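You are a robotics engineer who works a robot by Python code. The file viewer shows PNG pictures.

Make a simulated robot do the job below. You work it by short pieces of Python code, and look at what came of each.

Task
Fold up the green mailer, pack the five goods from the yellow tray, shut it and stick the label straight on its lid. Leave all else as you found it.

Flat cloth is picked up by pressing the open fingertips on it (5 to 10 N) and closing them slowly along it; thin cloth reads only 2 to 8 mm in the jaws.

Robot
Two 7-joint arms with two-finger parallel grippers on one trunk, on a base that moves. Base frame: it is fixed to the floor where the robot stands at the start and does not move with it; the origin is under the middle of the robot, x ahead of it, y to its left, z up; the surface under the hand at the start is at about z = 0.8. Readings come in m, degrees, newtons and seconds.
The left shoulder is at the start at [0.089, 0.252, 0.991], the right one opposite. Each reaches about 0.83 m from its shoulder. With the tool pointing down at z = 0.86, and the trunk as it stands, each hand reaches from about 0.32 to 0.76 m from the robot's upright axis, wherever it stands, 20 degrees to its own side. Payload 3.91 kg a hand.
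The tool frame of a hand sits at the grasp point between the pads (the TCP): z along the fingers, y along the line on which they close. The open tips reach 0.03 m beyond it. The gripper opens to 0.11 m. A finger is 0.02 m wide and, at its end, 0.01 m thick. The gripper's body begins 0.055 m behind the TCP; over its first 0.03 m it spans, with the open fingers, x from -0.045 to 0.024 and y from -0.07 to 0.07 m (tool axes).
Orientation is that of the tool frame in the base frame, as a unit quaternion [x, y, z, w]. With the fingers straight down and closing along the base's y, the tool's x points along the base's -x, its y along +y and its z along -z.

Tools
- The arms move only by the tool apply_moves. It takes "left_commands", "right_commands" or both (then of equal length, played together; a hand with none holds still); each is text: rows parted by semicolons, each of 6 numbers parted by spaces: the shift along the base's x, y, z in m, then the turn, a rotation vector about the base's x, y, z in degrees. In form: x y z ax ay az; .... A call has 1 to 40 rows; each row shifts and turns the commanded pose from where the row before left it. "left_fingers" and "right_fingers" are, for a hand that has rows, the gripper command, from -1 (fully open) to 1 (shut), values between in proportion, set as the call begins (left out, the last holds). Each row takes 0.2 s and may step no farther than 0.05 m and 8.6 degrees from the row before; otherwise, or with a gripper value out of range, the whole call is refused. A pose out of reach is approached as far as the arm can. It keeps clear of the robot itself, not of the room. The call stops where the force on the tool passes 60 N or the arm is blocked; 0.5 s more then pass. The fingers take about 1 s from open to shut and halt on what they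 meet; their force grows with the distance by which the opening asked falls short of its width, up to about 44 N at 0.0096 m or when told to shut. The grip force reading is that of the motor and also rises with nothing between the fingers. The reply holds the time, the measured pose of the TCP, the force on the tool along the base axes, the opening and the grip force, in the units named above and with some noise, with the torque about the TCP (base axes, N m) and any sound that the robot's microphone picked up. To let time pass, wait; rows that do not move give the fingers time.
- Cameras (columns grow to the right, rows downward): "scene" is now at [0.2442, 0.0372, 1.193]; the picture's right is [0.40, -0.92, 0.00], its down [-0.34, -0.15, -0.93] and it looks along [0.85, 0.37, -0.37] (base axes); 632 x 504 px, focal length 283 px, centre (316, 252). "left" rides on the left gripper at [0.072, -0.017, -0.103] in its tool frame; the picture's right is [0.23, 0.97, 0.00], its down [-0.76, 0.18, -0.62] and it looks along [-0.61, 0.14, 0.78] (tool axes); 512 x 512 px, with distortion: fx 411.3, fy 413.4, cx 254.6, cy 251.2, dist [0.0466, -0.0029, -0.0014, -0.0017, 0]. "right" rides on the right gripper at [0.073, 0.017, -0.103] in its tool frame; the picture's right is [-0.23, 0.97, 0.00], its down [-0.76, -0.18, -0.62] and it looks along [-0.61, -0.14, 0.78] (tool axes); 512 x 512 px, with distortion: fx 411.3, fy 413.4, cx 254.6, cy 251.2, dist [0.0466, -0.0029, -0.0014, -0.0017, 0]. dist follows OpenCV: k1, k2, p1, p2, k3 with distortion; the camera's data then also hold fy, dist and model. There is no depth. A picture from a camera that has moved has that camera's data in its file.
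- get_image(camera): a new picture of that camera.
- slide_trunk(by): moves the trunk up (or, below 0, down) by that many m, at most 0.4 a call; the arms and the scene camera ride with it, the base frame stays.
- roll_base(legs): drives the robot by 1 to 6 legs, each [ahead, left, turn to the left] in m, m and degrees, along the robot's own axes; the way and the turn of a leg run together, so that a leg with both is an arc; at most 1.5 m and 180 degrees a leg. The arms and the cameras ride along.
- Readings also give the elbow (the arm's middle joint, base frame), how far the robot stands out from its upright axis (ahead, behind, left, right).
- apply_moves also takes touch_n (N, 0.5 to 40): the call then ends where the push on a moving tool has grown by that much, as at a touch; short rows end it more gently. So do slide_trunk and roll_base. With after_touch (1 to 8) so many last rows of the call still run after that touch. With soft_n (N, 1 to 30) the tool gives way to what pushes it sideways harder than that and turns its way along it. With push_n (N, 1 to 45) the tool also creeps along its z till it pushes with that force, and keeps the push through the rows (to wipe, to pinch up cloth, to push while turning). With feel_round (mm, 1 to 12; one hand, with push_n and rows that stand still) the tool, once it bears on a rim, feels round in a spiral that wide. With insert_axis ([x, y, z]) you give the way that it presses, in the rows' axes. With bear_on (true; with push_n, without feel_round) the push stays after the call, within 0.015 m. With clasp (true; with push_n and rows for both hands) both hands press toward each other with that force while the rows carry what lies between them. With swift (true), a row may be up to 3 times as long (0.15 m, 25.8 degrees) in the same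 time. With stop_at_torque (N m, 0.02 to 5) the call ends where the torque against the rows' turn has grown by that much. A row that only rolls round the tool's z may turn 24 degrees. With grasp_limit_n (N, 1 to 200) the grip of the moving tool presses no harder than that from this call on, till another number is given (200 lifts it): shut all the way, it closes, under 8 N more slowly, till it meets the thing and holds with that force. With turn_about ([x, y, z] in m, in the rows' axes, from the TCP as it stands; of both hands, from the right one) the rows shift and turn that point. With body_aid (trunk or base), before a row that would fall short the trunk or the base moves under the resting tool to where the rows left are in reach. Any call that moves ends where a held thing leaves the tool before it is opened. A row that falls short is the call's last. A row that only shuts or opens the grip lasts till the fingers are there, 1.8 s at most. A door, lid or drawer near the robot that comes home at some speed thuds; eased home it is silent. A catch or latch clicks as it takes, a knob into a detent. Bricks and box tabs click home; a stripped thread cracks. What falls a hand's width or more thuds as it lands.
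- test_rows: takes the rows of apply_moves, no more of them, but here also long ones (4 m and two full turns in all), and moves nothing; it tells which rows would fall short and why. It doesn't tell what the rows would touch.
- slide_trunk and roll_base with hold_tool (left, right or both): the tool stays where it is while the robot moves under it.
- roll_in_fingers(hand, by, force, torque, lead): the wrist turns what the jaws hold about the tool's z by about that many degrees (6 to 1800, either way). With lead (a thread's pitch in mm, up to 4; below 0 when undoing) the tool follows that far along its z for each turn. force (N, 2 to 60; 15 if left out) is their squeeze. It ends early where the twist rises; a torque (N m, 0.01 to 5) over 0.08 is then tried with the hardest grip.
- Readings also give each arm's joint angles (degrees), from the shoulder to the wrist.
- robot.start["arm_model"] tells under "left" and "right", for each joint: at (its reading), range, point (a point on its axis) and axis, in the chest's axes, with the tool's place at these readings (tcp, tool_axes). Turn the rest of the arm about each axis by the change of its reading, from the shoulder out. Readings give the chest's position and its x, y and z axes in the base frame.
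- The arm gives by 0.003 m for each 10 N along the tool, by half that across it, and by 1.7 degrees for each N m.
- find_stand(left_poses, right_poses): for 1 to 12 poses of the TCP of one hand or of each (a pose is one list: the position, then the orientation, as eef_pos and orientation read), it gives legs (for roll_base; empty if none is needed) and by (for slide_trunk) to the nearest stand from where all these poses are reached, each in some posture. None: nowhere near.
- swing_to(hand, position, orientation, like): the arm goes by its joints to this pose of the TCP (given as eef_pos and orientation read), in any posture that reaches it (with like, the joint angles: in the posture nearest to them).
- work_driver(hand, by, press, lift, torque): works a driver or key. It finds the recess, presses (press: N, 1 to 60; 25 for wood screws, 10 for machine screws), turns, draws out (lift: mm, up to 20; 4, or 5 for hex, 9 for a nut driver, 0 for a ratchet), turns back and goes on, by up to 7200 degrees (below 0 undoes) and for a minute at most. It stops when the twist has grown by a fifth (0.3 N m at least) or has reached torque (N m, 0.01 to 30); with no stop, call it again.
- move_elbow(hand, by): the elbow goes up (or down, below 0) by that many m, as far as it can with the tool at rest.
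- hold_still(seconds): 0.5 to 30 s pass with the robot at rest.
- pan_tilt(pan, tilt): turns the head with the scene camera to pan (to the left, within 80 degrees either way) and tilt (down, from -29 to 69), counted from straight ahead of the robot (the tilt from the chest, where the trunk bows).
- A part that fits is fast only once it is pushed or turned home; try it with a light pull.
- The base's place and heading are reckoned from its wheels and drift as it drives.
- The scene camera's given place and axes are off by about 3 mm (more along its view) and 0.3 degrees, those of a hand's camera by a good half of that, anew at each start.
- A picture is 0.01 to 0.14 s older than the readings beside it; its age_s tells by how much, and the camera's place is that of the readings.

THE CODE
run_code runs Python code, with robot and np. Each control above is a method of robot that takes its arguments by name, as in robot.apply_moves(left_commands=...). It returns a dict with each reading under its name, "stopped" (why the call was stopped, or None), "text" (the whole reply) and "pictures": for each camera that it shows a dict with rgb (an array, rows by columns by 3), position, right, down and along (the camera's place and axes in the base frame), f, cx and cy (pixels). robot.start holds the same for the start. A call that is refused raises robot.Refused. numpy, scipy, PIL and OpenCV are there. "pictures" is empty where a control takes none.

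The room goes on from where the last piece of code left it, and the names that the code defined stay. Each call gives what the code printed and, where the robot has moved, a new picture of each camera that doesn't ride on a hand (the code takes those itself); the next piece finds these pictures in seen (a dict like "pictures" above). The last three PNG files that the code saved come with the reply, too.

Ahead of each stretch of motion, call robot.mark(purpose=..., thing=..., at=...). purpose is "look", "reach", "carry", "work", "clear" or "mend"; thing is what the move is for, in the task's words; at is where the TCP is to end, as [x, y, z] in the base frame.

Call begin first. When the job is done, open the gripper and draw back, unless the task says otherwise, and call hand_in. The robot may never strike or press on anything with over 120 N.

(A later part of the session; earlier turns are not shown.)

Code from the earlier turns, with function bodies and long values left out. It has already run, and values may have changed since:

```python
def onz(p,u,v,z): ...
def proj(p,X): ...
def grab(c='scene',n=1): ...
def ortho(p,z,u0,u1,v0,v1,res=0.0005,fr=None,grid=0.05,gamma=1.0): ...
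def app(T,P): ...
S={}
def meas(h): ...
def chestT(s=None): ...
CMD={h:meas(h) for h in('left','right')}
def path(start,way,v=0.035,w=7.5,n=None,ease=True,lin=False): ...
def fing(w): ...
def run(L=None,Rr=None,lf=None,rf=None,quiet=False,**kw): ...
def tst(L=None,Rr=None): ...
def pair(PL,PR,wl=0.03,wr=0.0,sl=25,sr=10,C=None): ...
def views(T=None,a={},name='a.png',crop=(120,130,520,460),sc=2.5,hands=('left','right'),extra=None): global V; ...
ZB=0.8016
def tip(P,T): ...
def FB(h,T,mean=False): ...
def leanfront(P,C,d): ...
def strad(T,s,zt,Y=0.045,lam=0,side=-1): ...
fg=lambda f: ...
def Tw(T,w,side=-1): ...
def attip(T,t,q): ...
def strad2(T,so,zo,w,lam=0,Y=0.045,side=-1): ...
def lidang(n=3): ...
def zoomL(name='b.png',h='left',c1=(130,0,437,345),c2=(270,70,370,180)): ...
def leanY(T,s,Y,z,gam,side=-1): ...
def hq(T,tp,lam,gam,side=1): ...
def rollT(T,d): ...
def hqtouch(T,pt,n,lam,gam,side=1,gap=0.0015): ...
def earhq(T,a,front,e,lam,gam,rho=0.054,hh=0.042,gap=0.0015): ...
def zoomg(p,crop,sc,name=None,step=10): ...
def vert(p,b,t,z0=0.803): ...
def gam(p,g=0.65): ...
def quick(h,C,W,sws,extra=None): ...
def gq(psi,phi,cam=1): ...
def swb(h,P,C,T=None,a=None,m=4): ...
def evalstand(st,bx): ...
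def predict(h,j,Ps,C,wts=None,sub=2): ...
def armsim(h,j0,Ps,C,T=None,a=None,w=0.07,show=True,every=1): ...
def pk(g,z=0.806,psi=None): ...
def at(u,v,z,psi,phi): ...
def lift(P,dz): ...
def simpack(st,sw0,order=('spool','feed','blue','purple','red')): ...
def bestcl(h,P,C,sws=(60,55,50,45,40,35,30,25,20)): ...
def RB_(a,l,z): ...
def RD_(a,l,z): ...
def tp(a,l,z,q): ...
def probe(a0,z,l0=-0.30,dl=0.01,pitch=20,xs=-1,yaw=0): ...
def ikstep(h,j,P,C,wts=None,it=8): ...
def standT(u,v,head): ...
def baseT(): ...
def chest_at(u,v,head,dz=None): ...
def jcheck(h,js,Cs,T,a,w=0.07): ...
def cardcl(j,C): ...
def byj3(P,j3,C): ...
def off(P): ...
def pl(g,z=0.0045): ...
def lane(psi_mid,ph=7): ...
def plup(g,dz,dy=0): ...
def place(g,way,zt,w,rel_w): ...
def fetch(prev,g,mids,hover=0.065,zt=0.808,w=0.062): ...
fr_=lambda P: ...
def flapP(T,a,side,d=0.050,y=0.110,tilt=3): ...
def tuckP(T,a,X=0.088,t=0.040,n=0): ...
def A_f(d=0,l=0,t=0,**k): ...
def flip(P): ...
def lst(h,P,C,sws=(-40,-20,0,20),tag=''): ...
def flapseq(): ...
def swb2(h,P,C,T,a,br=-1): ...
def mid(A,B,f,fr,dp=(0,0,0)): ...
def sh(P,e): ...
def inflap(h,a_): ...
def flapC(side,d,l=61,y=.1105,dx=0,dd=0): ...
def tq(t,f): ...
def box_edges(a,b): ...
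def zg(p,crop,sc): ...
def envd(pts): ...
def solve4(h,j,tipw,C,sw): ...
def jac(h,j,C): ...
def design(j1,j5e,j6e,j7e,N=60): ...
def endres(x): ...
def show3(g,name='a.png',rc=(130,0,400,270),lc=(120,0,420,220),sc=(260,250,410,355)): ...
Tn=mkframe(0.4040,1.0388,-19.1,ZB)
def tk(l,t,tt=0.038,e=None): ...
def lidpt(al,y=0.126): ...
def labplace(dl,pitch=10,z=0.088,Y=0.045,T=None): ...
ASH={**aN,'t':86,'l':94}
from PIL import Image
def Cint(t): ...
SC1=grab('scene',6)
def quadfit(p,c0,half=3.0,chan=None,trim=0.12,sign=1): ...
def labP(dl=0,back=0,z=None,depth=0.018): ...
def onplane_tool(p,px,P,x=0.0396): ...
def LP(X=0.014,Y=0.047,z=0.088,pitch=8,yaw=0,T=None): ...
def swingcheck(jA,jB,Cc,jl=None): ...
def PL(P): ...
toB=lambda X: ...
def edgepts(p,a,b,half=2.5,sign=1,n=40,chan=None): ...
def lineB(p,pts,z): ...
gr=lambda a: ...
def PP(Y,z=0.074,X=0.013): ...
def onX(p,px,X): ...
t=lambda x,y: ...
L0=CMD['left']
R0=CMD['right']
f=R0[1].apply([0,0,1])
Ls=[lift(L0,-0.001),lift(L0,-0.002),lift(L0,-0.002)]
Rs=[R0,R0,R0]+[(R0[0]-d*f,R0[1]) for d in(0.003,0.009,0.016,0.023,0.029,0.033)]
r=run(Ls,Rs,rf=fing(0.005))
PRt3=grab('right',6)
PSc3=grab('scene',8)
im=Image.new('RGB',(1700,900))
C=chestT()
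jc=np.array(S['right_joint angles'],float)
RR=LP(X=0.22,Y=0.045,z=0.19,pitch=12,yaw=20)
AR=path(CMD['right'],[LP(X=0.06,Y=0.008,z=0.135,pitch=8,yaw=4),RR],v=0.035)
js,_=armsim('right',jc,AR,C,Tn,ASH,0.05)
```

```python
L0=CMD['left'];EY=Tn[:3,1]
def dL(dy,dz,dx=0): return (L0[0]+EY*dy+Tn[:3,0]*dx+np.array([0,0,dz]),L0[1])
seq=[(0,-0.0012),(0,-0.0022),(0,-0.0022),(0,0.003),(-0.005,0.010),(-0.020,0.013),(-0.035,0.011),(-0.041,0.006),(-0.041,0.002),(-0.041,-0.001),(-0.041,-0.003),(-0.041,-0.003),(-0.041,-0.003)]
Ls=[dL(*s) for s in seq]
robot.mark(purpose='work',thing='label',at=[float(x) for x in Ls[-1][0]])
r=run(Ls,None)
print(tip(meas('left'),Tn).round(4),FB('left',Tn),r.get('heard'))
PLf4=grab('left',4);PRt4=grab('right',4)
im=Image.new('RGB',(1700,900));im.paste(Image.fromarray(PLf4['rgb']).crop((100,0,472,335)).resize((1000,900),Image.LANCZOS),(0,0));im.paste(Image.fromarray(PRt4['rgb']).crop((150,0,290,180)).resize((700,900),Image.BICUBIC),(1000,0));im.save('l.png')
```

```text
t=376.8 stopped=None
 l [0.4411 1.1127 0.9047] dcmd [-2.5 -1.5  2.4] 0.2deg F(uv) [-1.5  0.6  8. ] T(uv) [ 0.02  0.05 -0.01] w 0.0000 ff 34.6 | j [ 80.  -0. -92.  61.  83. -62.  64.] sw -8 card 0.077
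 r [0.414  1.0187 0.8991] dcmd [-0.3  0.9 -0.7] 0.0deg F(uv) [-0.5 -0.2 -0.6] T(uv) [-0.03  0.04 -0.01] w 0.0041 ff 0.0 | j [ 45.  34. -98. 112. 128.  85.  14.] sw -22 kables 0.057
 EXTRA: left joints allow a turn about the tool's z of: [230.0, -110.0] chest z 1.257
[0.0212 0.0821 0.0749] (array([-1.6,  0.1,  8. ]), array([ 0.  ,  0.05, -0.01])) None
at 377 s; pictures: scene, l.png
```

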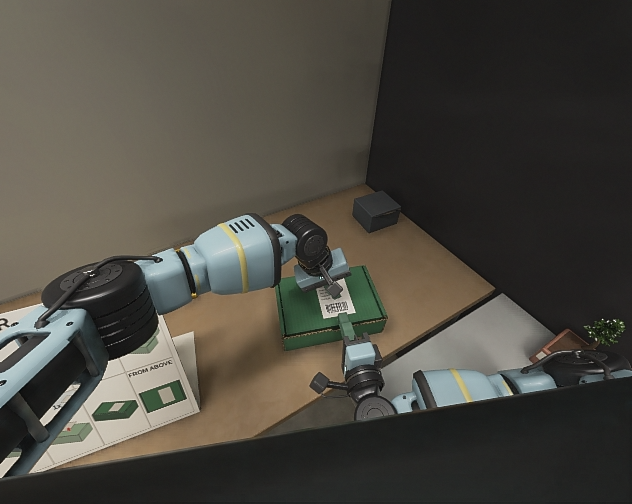

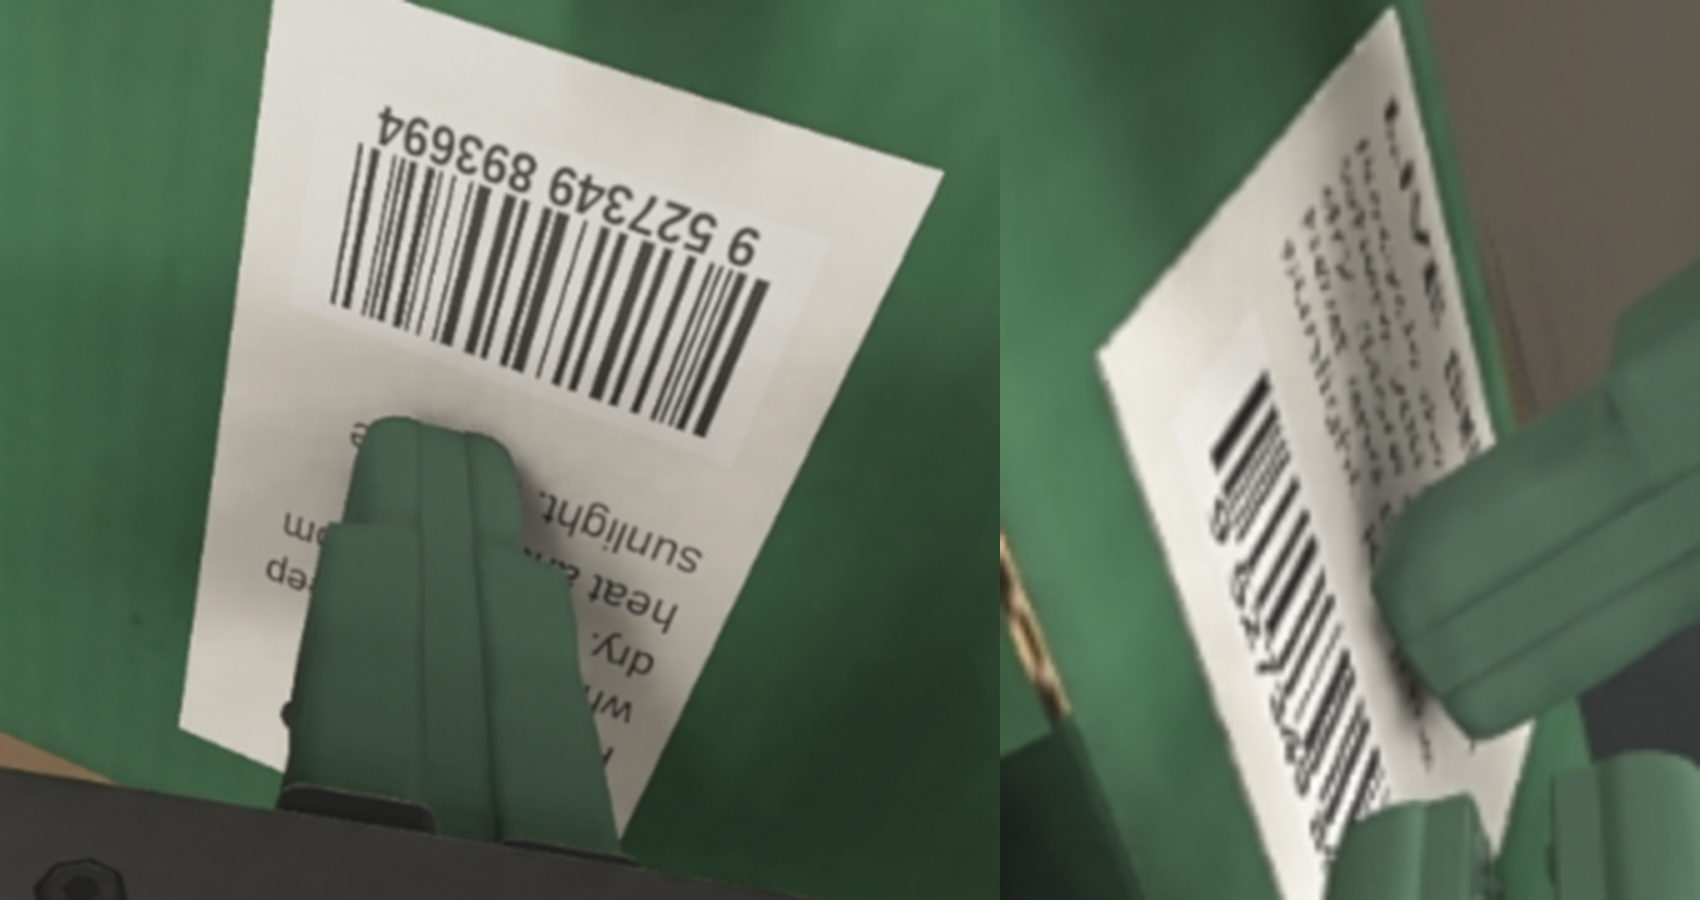

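```python
L0=CMD['left']
seq=[(0,0.005),(-0.004,0.012),(-0.017,0.015),(-0.030,0.013),(-0.035,0.008),(-0.035,0.004),(-0.035,0.001),(-0.035,-0.0015),(-0.035,-0.0015),(-0.035,-0.0015)]
Ls=[dL(*s) for s in seq]
armsim('left',np.array(S['left_joint angles'],float),Ls,chestT(),Tn,ASH,0.0)
robot.mark(purpose='work',thing='label',at=[float(x) for x in Ls[-1][0]])
r=run(Ls,None)
print(tip(meas('left'),Tn).round(4),FB('left',Tn),r.get('heard'))
PLf5=grab('left',4);PRt5=grab('right',4)
im=Image.new('RGB',(1700,900));im.paste(Image.fromarray(PLf5['rgb']).crop((100,0,472,335)).resize((1000,900),Image.LANCZOS),(0,0));im.paste(Image.fromarray(PRt5['rgb']).crop((150,0,290,180)).resize((700,900),Image.BICUBIC),(1000,0));im.save('l.png')
```

```text
n 10 end [ 79.   2. -94.  70.  79. -61.  71.] sw -7 {'Hbox': '58@7', 'Fbox': '0@7', 'mar': '22@0'}
t=378.9 stopped=None
 l [0.4294 1.08   0.904 ] dcmd [-2.7 -1.2  3.2] 0.2deg F(uv) [-2.8 -0.2 10.3] T(uv) [-0.    0.04  0.02] w 0.0000 ff 33.9 | j [ 80.   3. -94.  72.  80. -60.  72.] sw -7 card 0.075
 r [0.4139 1.0187 0.899 ] dcmd [-0.4  0.8 -0.8] 0.0deg F(uv) [ 0.4 -0.3 -0.2] T(uv) [-0.01 -0.01  0.  ] w 0.0041 ff 0.3 | j [ 45.  34. -98. 112. 128.  85.  14.] sw -22 kables 0.057
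 EXTRA: left joints allow a turn about the tool's z of: [240.0, -100.0] chest z 1.258
[0.0209 0.0473 0.0742] (array([-2.5, -1.1, 10.3]), array([-0.01,  0.04,  0.02])) None
at 379 s; pictures: scene, l.png
```

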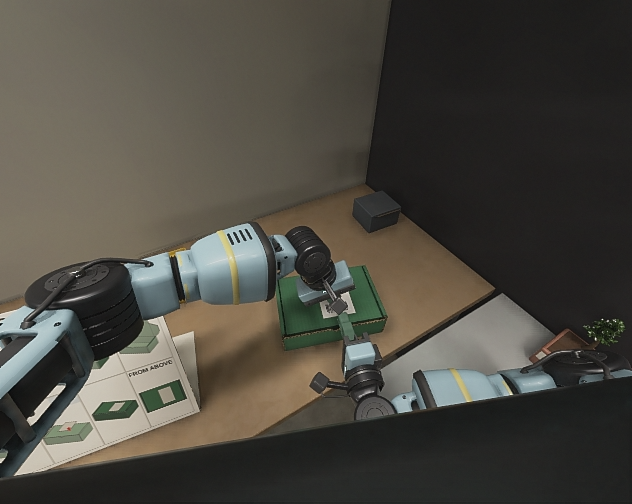

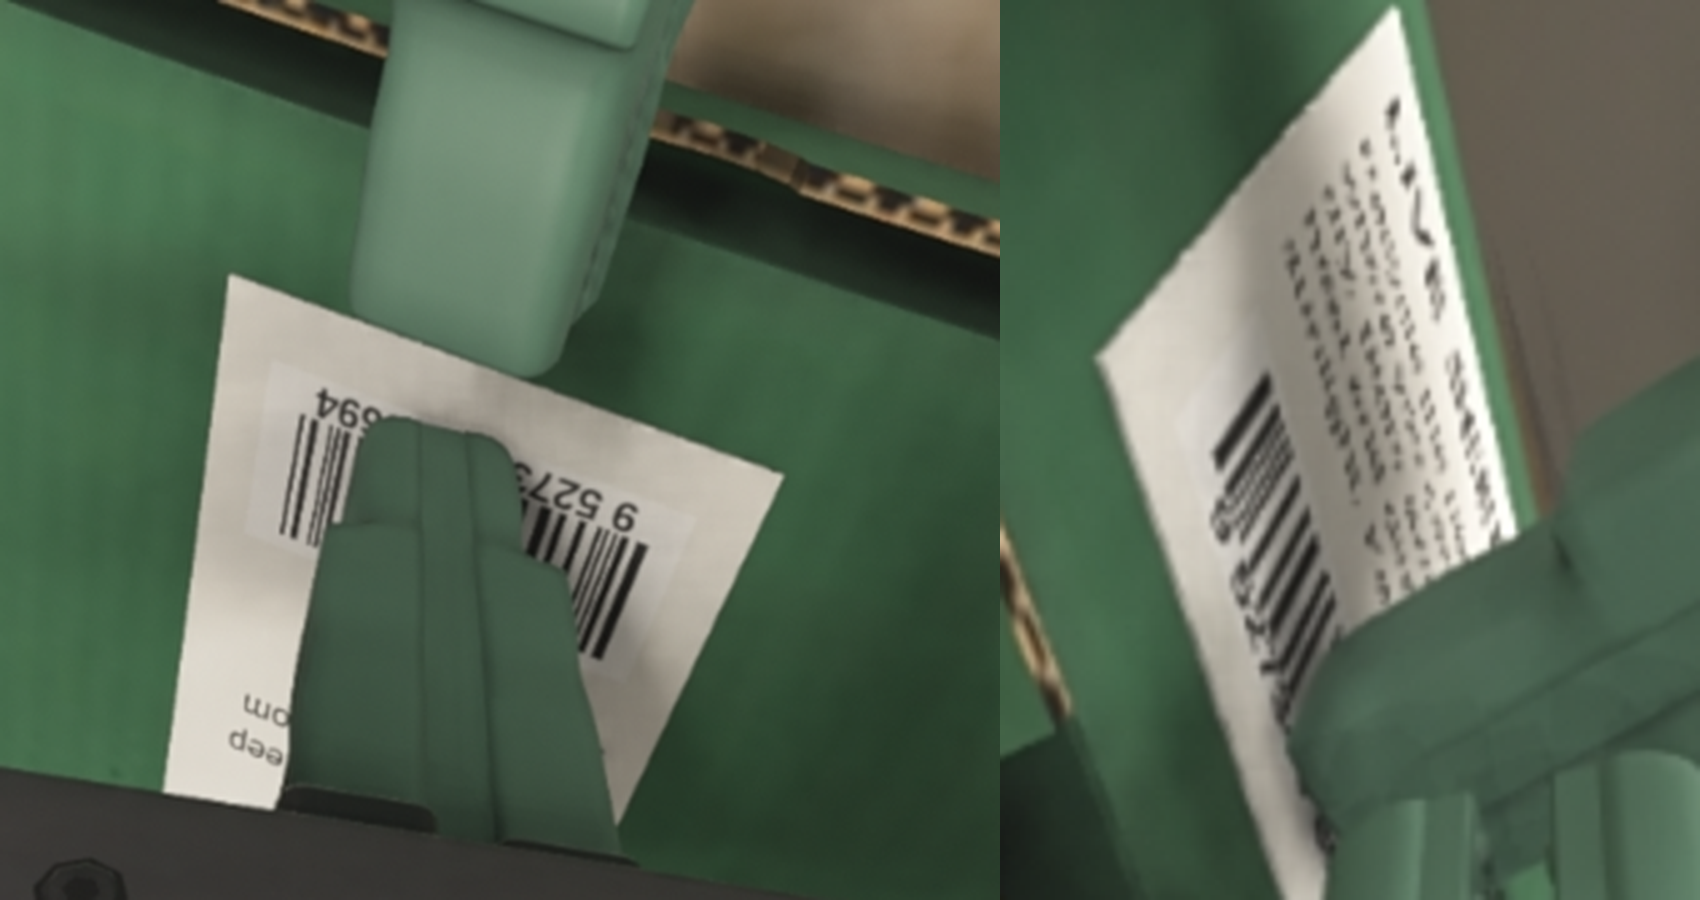

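```python
LU=hq(Tn,(0.005,0.052,0.135),-20,0)
A=path(CMD['left'],[lift(CMD['left'],0.02),LU],v=0.018)
robot.mark(purpose='clear',thing='label',at=[float(x) for x in LU[0]])
r=run(A,None)
PLf6=grab('left',4);PRt6=grab('right',4)
im=Image.new('RGB',(1700,900));im.paste(Image.fromarray(PLf6['rgb']).crop((60,0,432,335)).resize((1000,900),Image.LANCZOS),(0,0));im.paste(Image.fromarray(PRt6['rgb']).crop((150,0,290,180)).resize((700,900),Image.BICUBIC),(1000,0));im.save('l.png')
```

```text
t=380.4 stopped=None
 l [0.4143 1.0896 0.9634] dcmd [-1.8 -0.1 -1.4] 0.2deg F(uv) [ 0.1 -0.1 -0.4] T(uv) [ 0.02  0.01 -0.01] w 0.0000 ff 33.9 | j [ 86.   7. -92.  79.  83. -65.  75.] sw -5 card 0.085
 r [0.4142 1.0192 0.8995] dcmd [-0.1  1.4 -0.3] 0.1deg F(uv) [-1.   0.1  0.5] T(uv) [-0.01 -0.   -0.01] w 0.0041 ff 0.1 | j [ 45.  34. -98. 112. 128.  85.  13.] sw -22 kables 0.058
 EXTRA: left joints allow a turn about the tool's z of: [240.0, -100.0] chest z 1.258
at 380 s; pictures: scene, l.png
```

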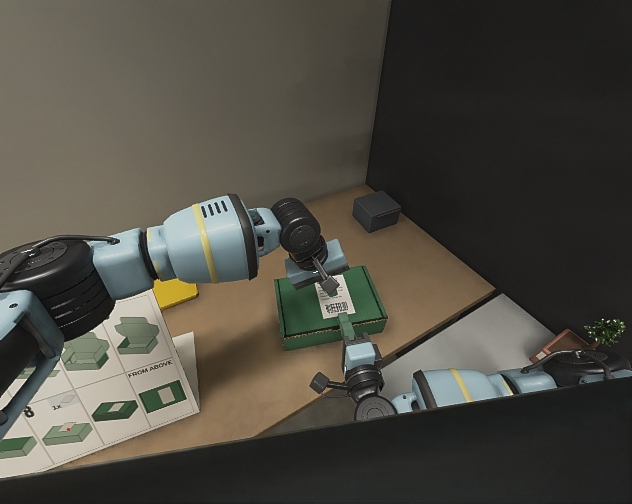

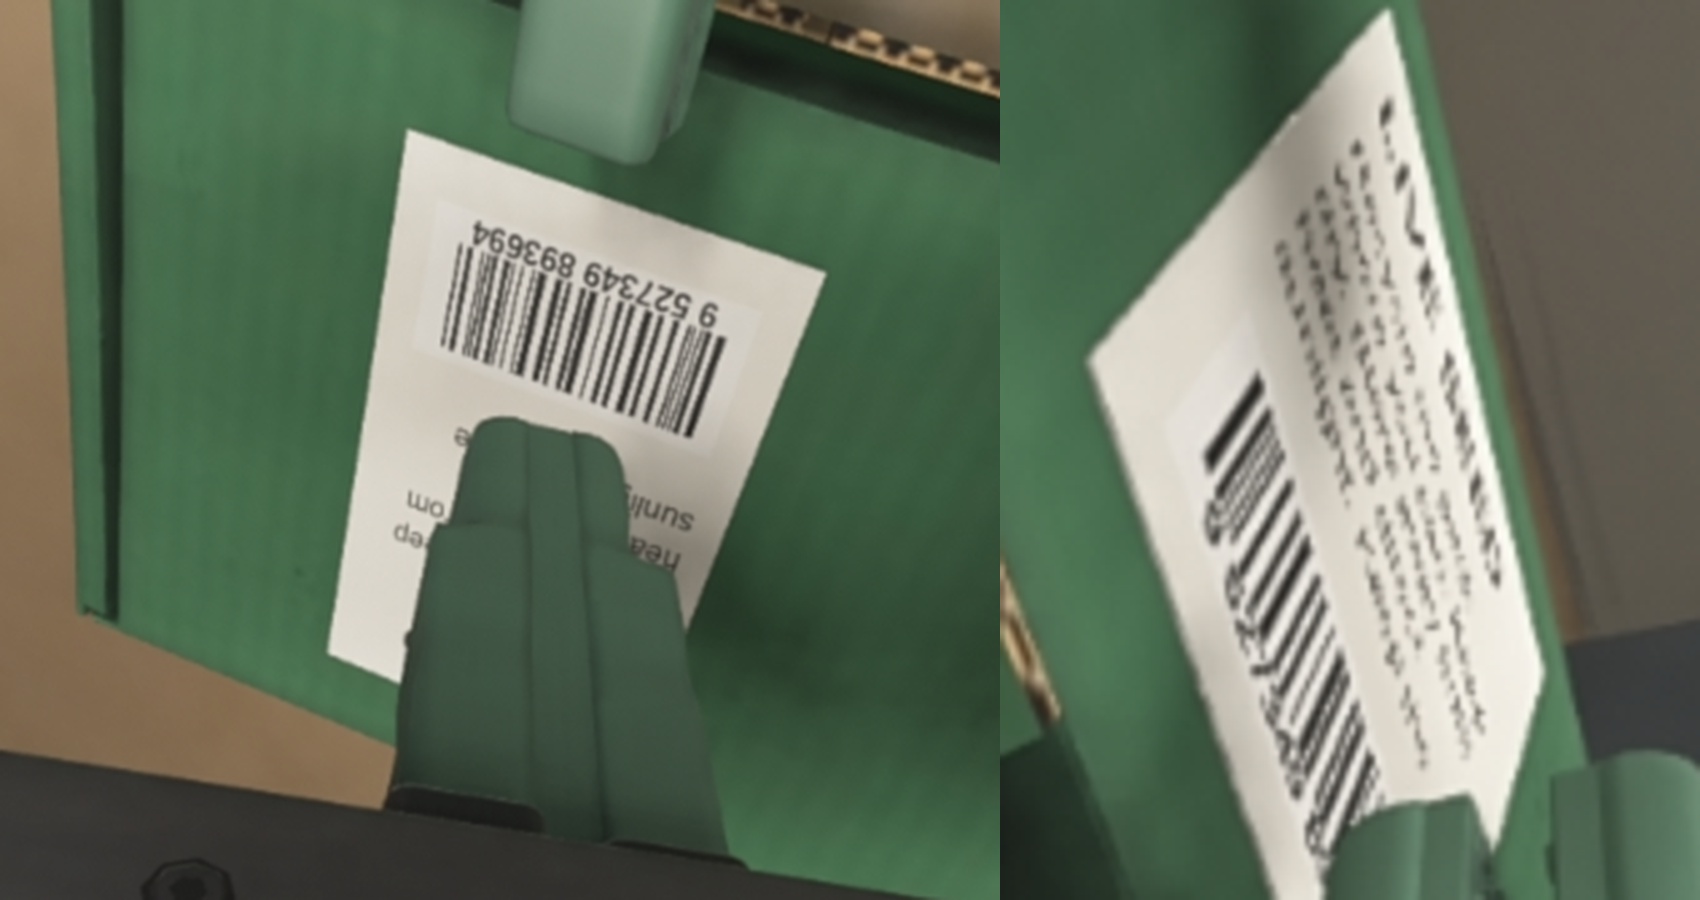

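```python
C=chestT();jl=np.array(S['left_joint angles'],float);jc=np.array(S['right_joint angles'],float)
RM=LP(X=0.075,Y=0.012,z=0.15,pitch=8,yaw=5);RR=LP(X=0.22,Y=0.06,z=0.21,pitch=10,yaw=22)
LE=hq(Tn,(-0.075,0.055,0.27),-20,0)
AR=path(CMD['right'],[LP(X=0.03,Y=0.010,z=0.118,pitch=7,yaw=1),RM,RR],v=0.03);n=len(AR)
AL=path(CMD['left'],[LE],n=n)
k=next(i for i,P in enumerate(AR) if tip(P,Tn)[2]>0.155)+1
js,_=armsim('right',jc,AR[:k],C,Tn,ASH,0.004);armsim('right',js[-1],AR[k:],C,Tn,ASH,0.11);armsim('left',jl,AL,C,Tn,ASH,0.11)
pr=[pair(a,b,0.11,0.004 if i<k else 0.11,-5,-10,C)[0] for i,(a,b) in enumerate(zip(AL,AR))];print(k,n,pr);tx=tst(AL,AR);print(tx)
if min(pr)>0.025 and 'every row' in tx:
    robot.mark(purpose='clear',thing='green mailer',at=[float(x) for x in RR[0]])
    r=run(AL[:k],AR[:k],lf=-1,quiet=True)
    if not r['stopped']: r=run(AL[k:],AR[k:],rf=-1)
    views(None,{},'a.png',crop=(220,200,470,420),sc=4)
```

```text
n 5 end [ 54.  59. -98. 130. 133.  68.  15.] sw 2 {'Akables': '67@0', 'Hwood': '57@0', 'Hgrey': '57@0', 'Hkables': '68@0', 'Fbox': '24@0', 'mar': '14@4'}
  n 6 end [ 63.  81. -92. 120. 116.  27.  46.] sw 18 {'Fbox': '40@0', 'mar': '14@0'}
  n 11 end [ 97.  20. -84.  93.  94. -76.  76.] sw -5 {'Fbox': '48@0', 'mar': '30@0'}
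5 11 [0.055, 0.048, 0.05, 0.061, 0.082, 0.095, 0.125, 0.155, 0.186, 0.21, 0.221]
every row is in reach
t=383.4 stopped=None
 l [0.3401 1.1182 1.0995] dcmd [-1.3 -0.5 -0.3] 0.1deg F(uv) [ 0.6 -0.1 -0.5] T(uv) [0.01 0.   0.01] w 0.1098 ff 0.1 | j [ 97.  21. -84.  94.  94. -76.  76.] sw -5 card 0.141
 r [0.6331 0.9946 1.0169] dcmd [0.1 0.6 0.1] 0.3deg F(uv) [ 0.6 -0.4 -0.3] T(uv) [-0.02 -0.01 -0.02] w 0.1098 ff 0.0 | j [ 62.  81. -90. 120. 116.  26.  45.] sw 17 wall 0.092
 EXTRA: left joints allow a turn about the tool's z of: [240.0, -100.0] | right joints allow a turn about the tool's z of: [130.0, -220.0] chest z 1.258
at 383 s; pictures: scene, a.png
```

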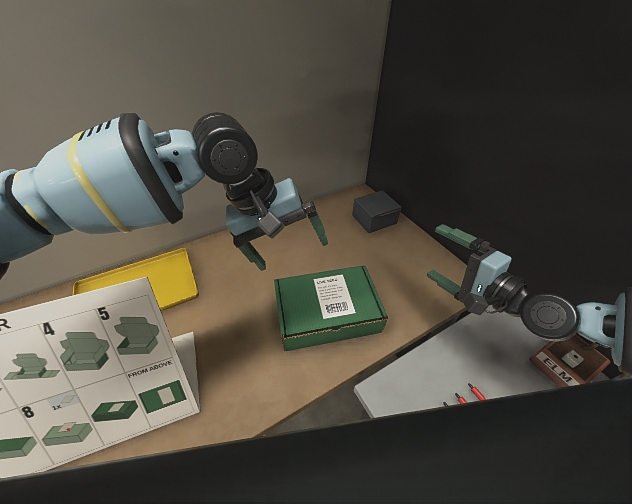

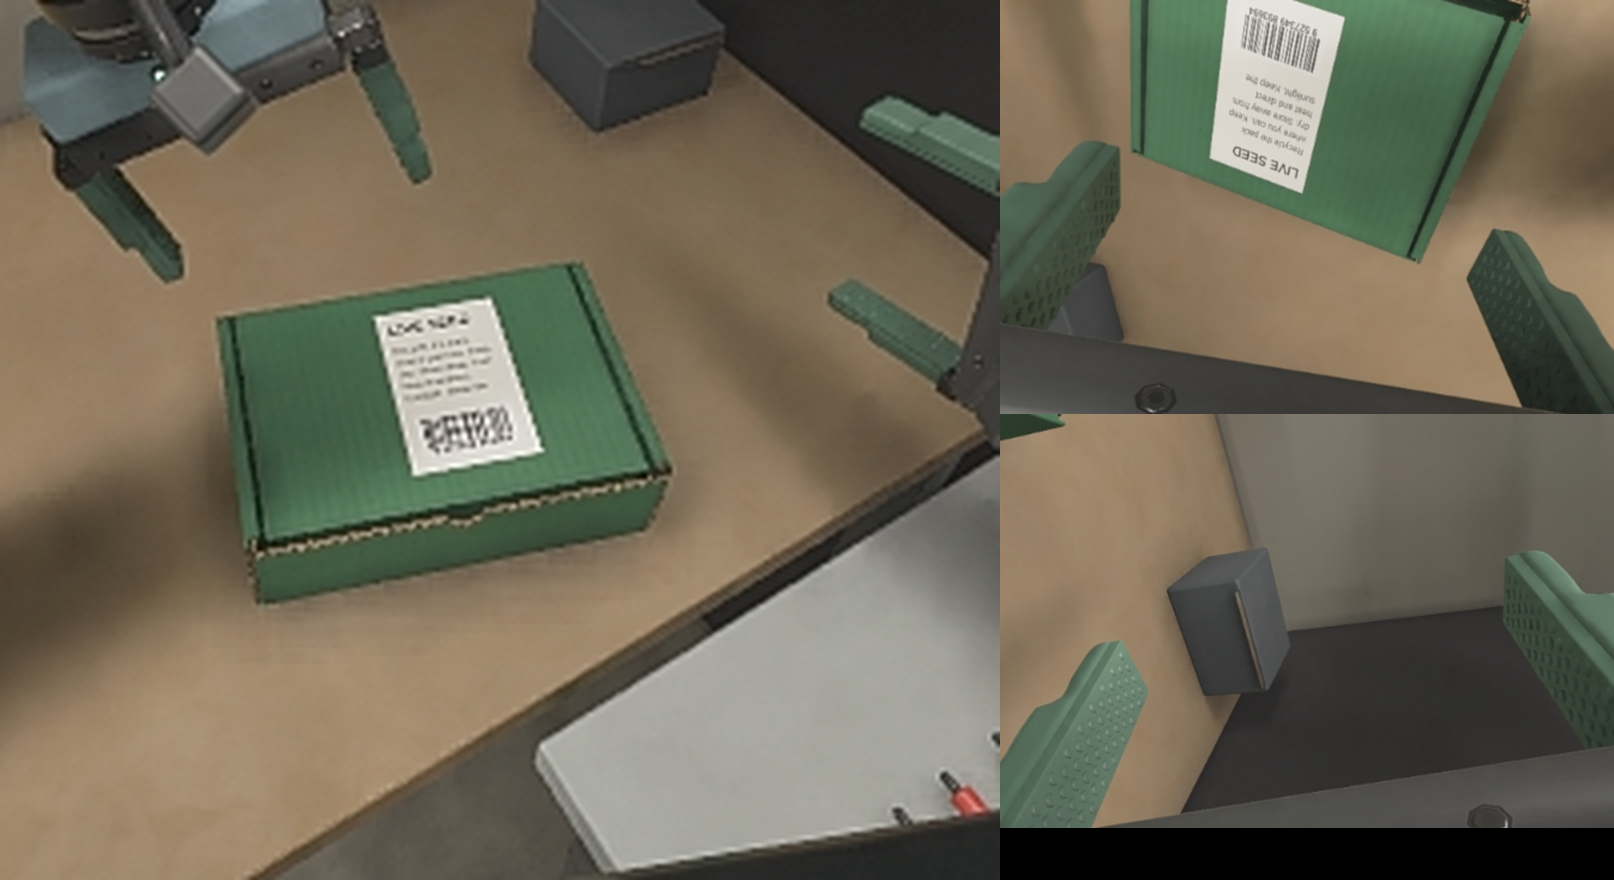

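```python
PLf7=grab('left',6);PSc7=grab('scene',8)
frB=lambda P:np.c_[P[:,:2],P[:,2]-ZB]@Tn[:3,:3].T+Tn[:3,3]
im=Image.new('RGB',(1700,700));im.paste(ortho(PSc7,ZB+0.0735,-0.14,0.14,-0.04,0.19,res=0.00033,fr=frB,grid=0.05),(0,0));im.paste(ortho(PLf7,ZB+0.0735,-0.14,0.14,-0.04,0.19,res=0.00033,fr=frB,grid=0.05),(850,0));im.save('l.png')
def seg(p,a,b,z,**k):
    return lineB(p,edgepts(p,proj(p,app(Tn,[*a,z]))[0],proj(p,app(Tn,[*b,z]))[0],sign=0,**k),z)
z=0.0735
print('label far',seg(PLf7,(-0.02,0.1415),(0.046,0.1415),z,half=4),'left',seg(PLf7,(-0.025,0.035),(-0.025,0.135),z,half=4),'right',seg(PLf7,(0.051,0.04),(0.051,0.135),z,half=4))
print('lid back',seg(PLf7,(-0.10,0.1595),(0.10,0.161),z,half=4,chan=gr))
cq=quadfit(PSc7,np.array([proj(PSc7,app(Tn,[x,y,z]))[0] for x,y in((-0.020,0.027),(0.057,0.027),(0.057,0.142),(-0.020,0.142))]),half=2)
print([toB(onz(PSc7,*c,ZB+z))[0,:2].round(4) for c in cq])
b=Image.new('RGB',(1264,504));b.paste(Image.fromarray(SC1['rgb']),(0,0));b.paste(Image.fromarray(PSc7['rgb']),(632,0));b.save('cmp.png')
```

```text
label far (array([0.0137, 0.1409]), 0.56, np.float64(0.06)) left (array([-0.0233,  0.0819]), 90.09, np.float64(0.07)) right (array([0.0529, 0.0842]), 89.71, np.float64(0.08))
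lid back (array([-0.0047,  0.1604]), 0.57, np.float64(0.07))
[array([-0.0198,  0.0252]), array([0.0561, 0.0258]), array([0.0567, 0.143 ]), array([-0.0203,  0.1417])]
at 383 s; pictures: l.png, cmp.png
```

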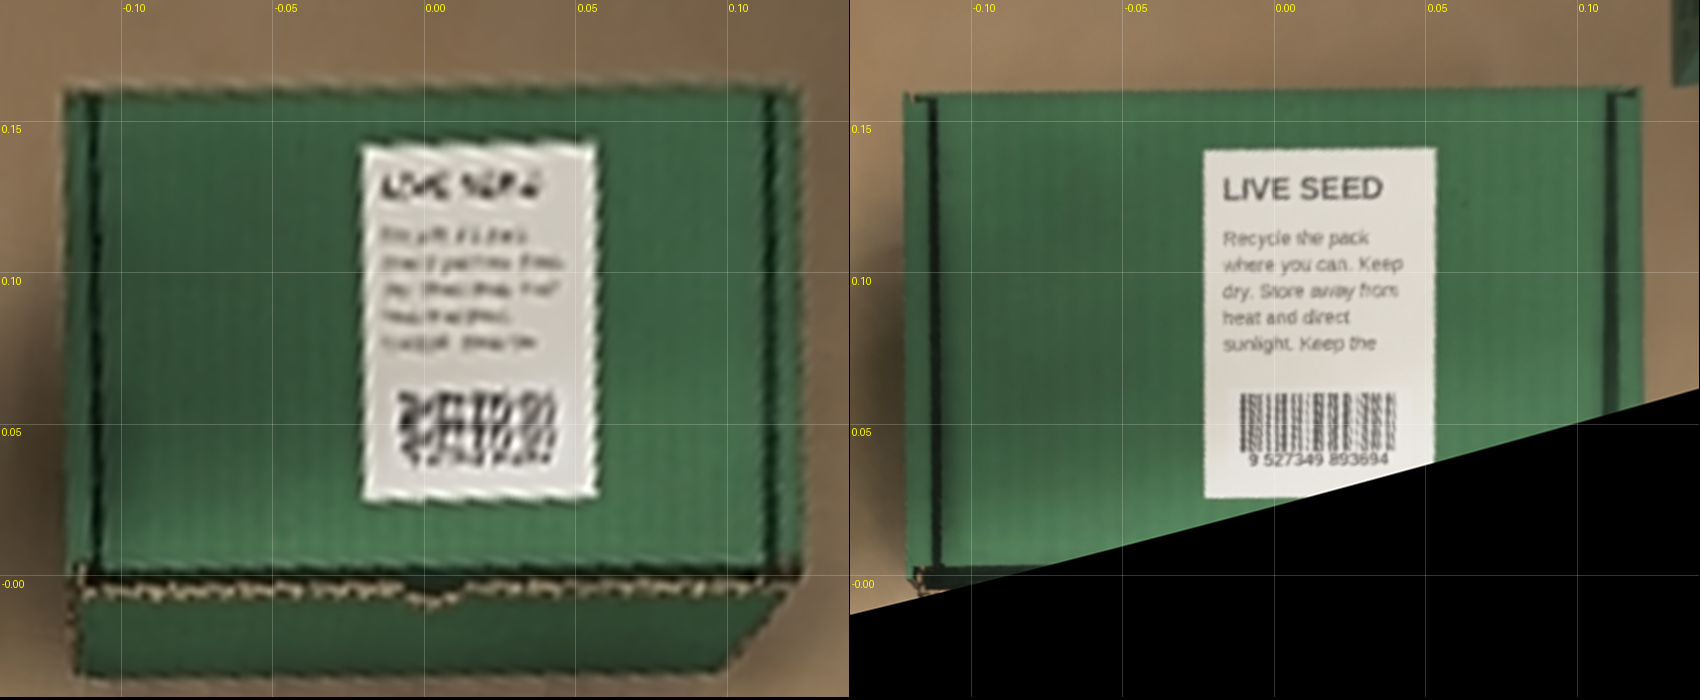

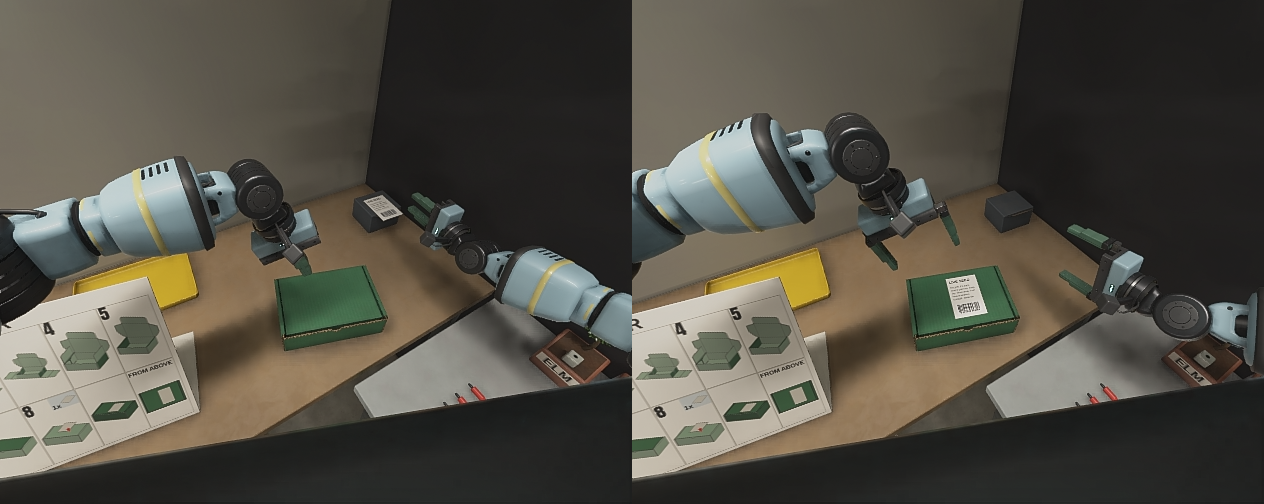

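Request:
hand_in()

```text
Handed in.
```

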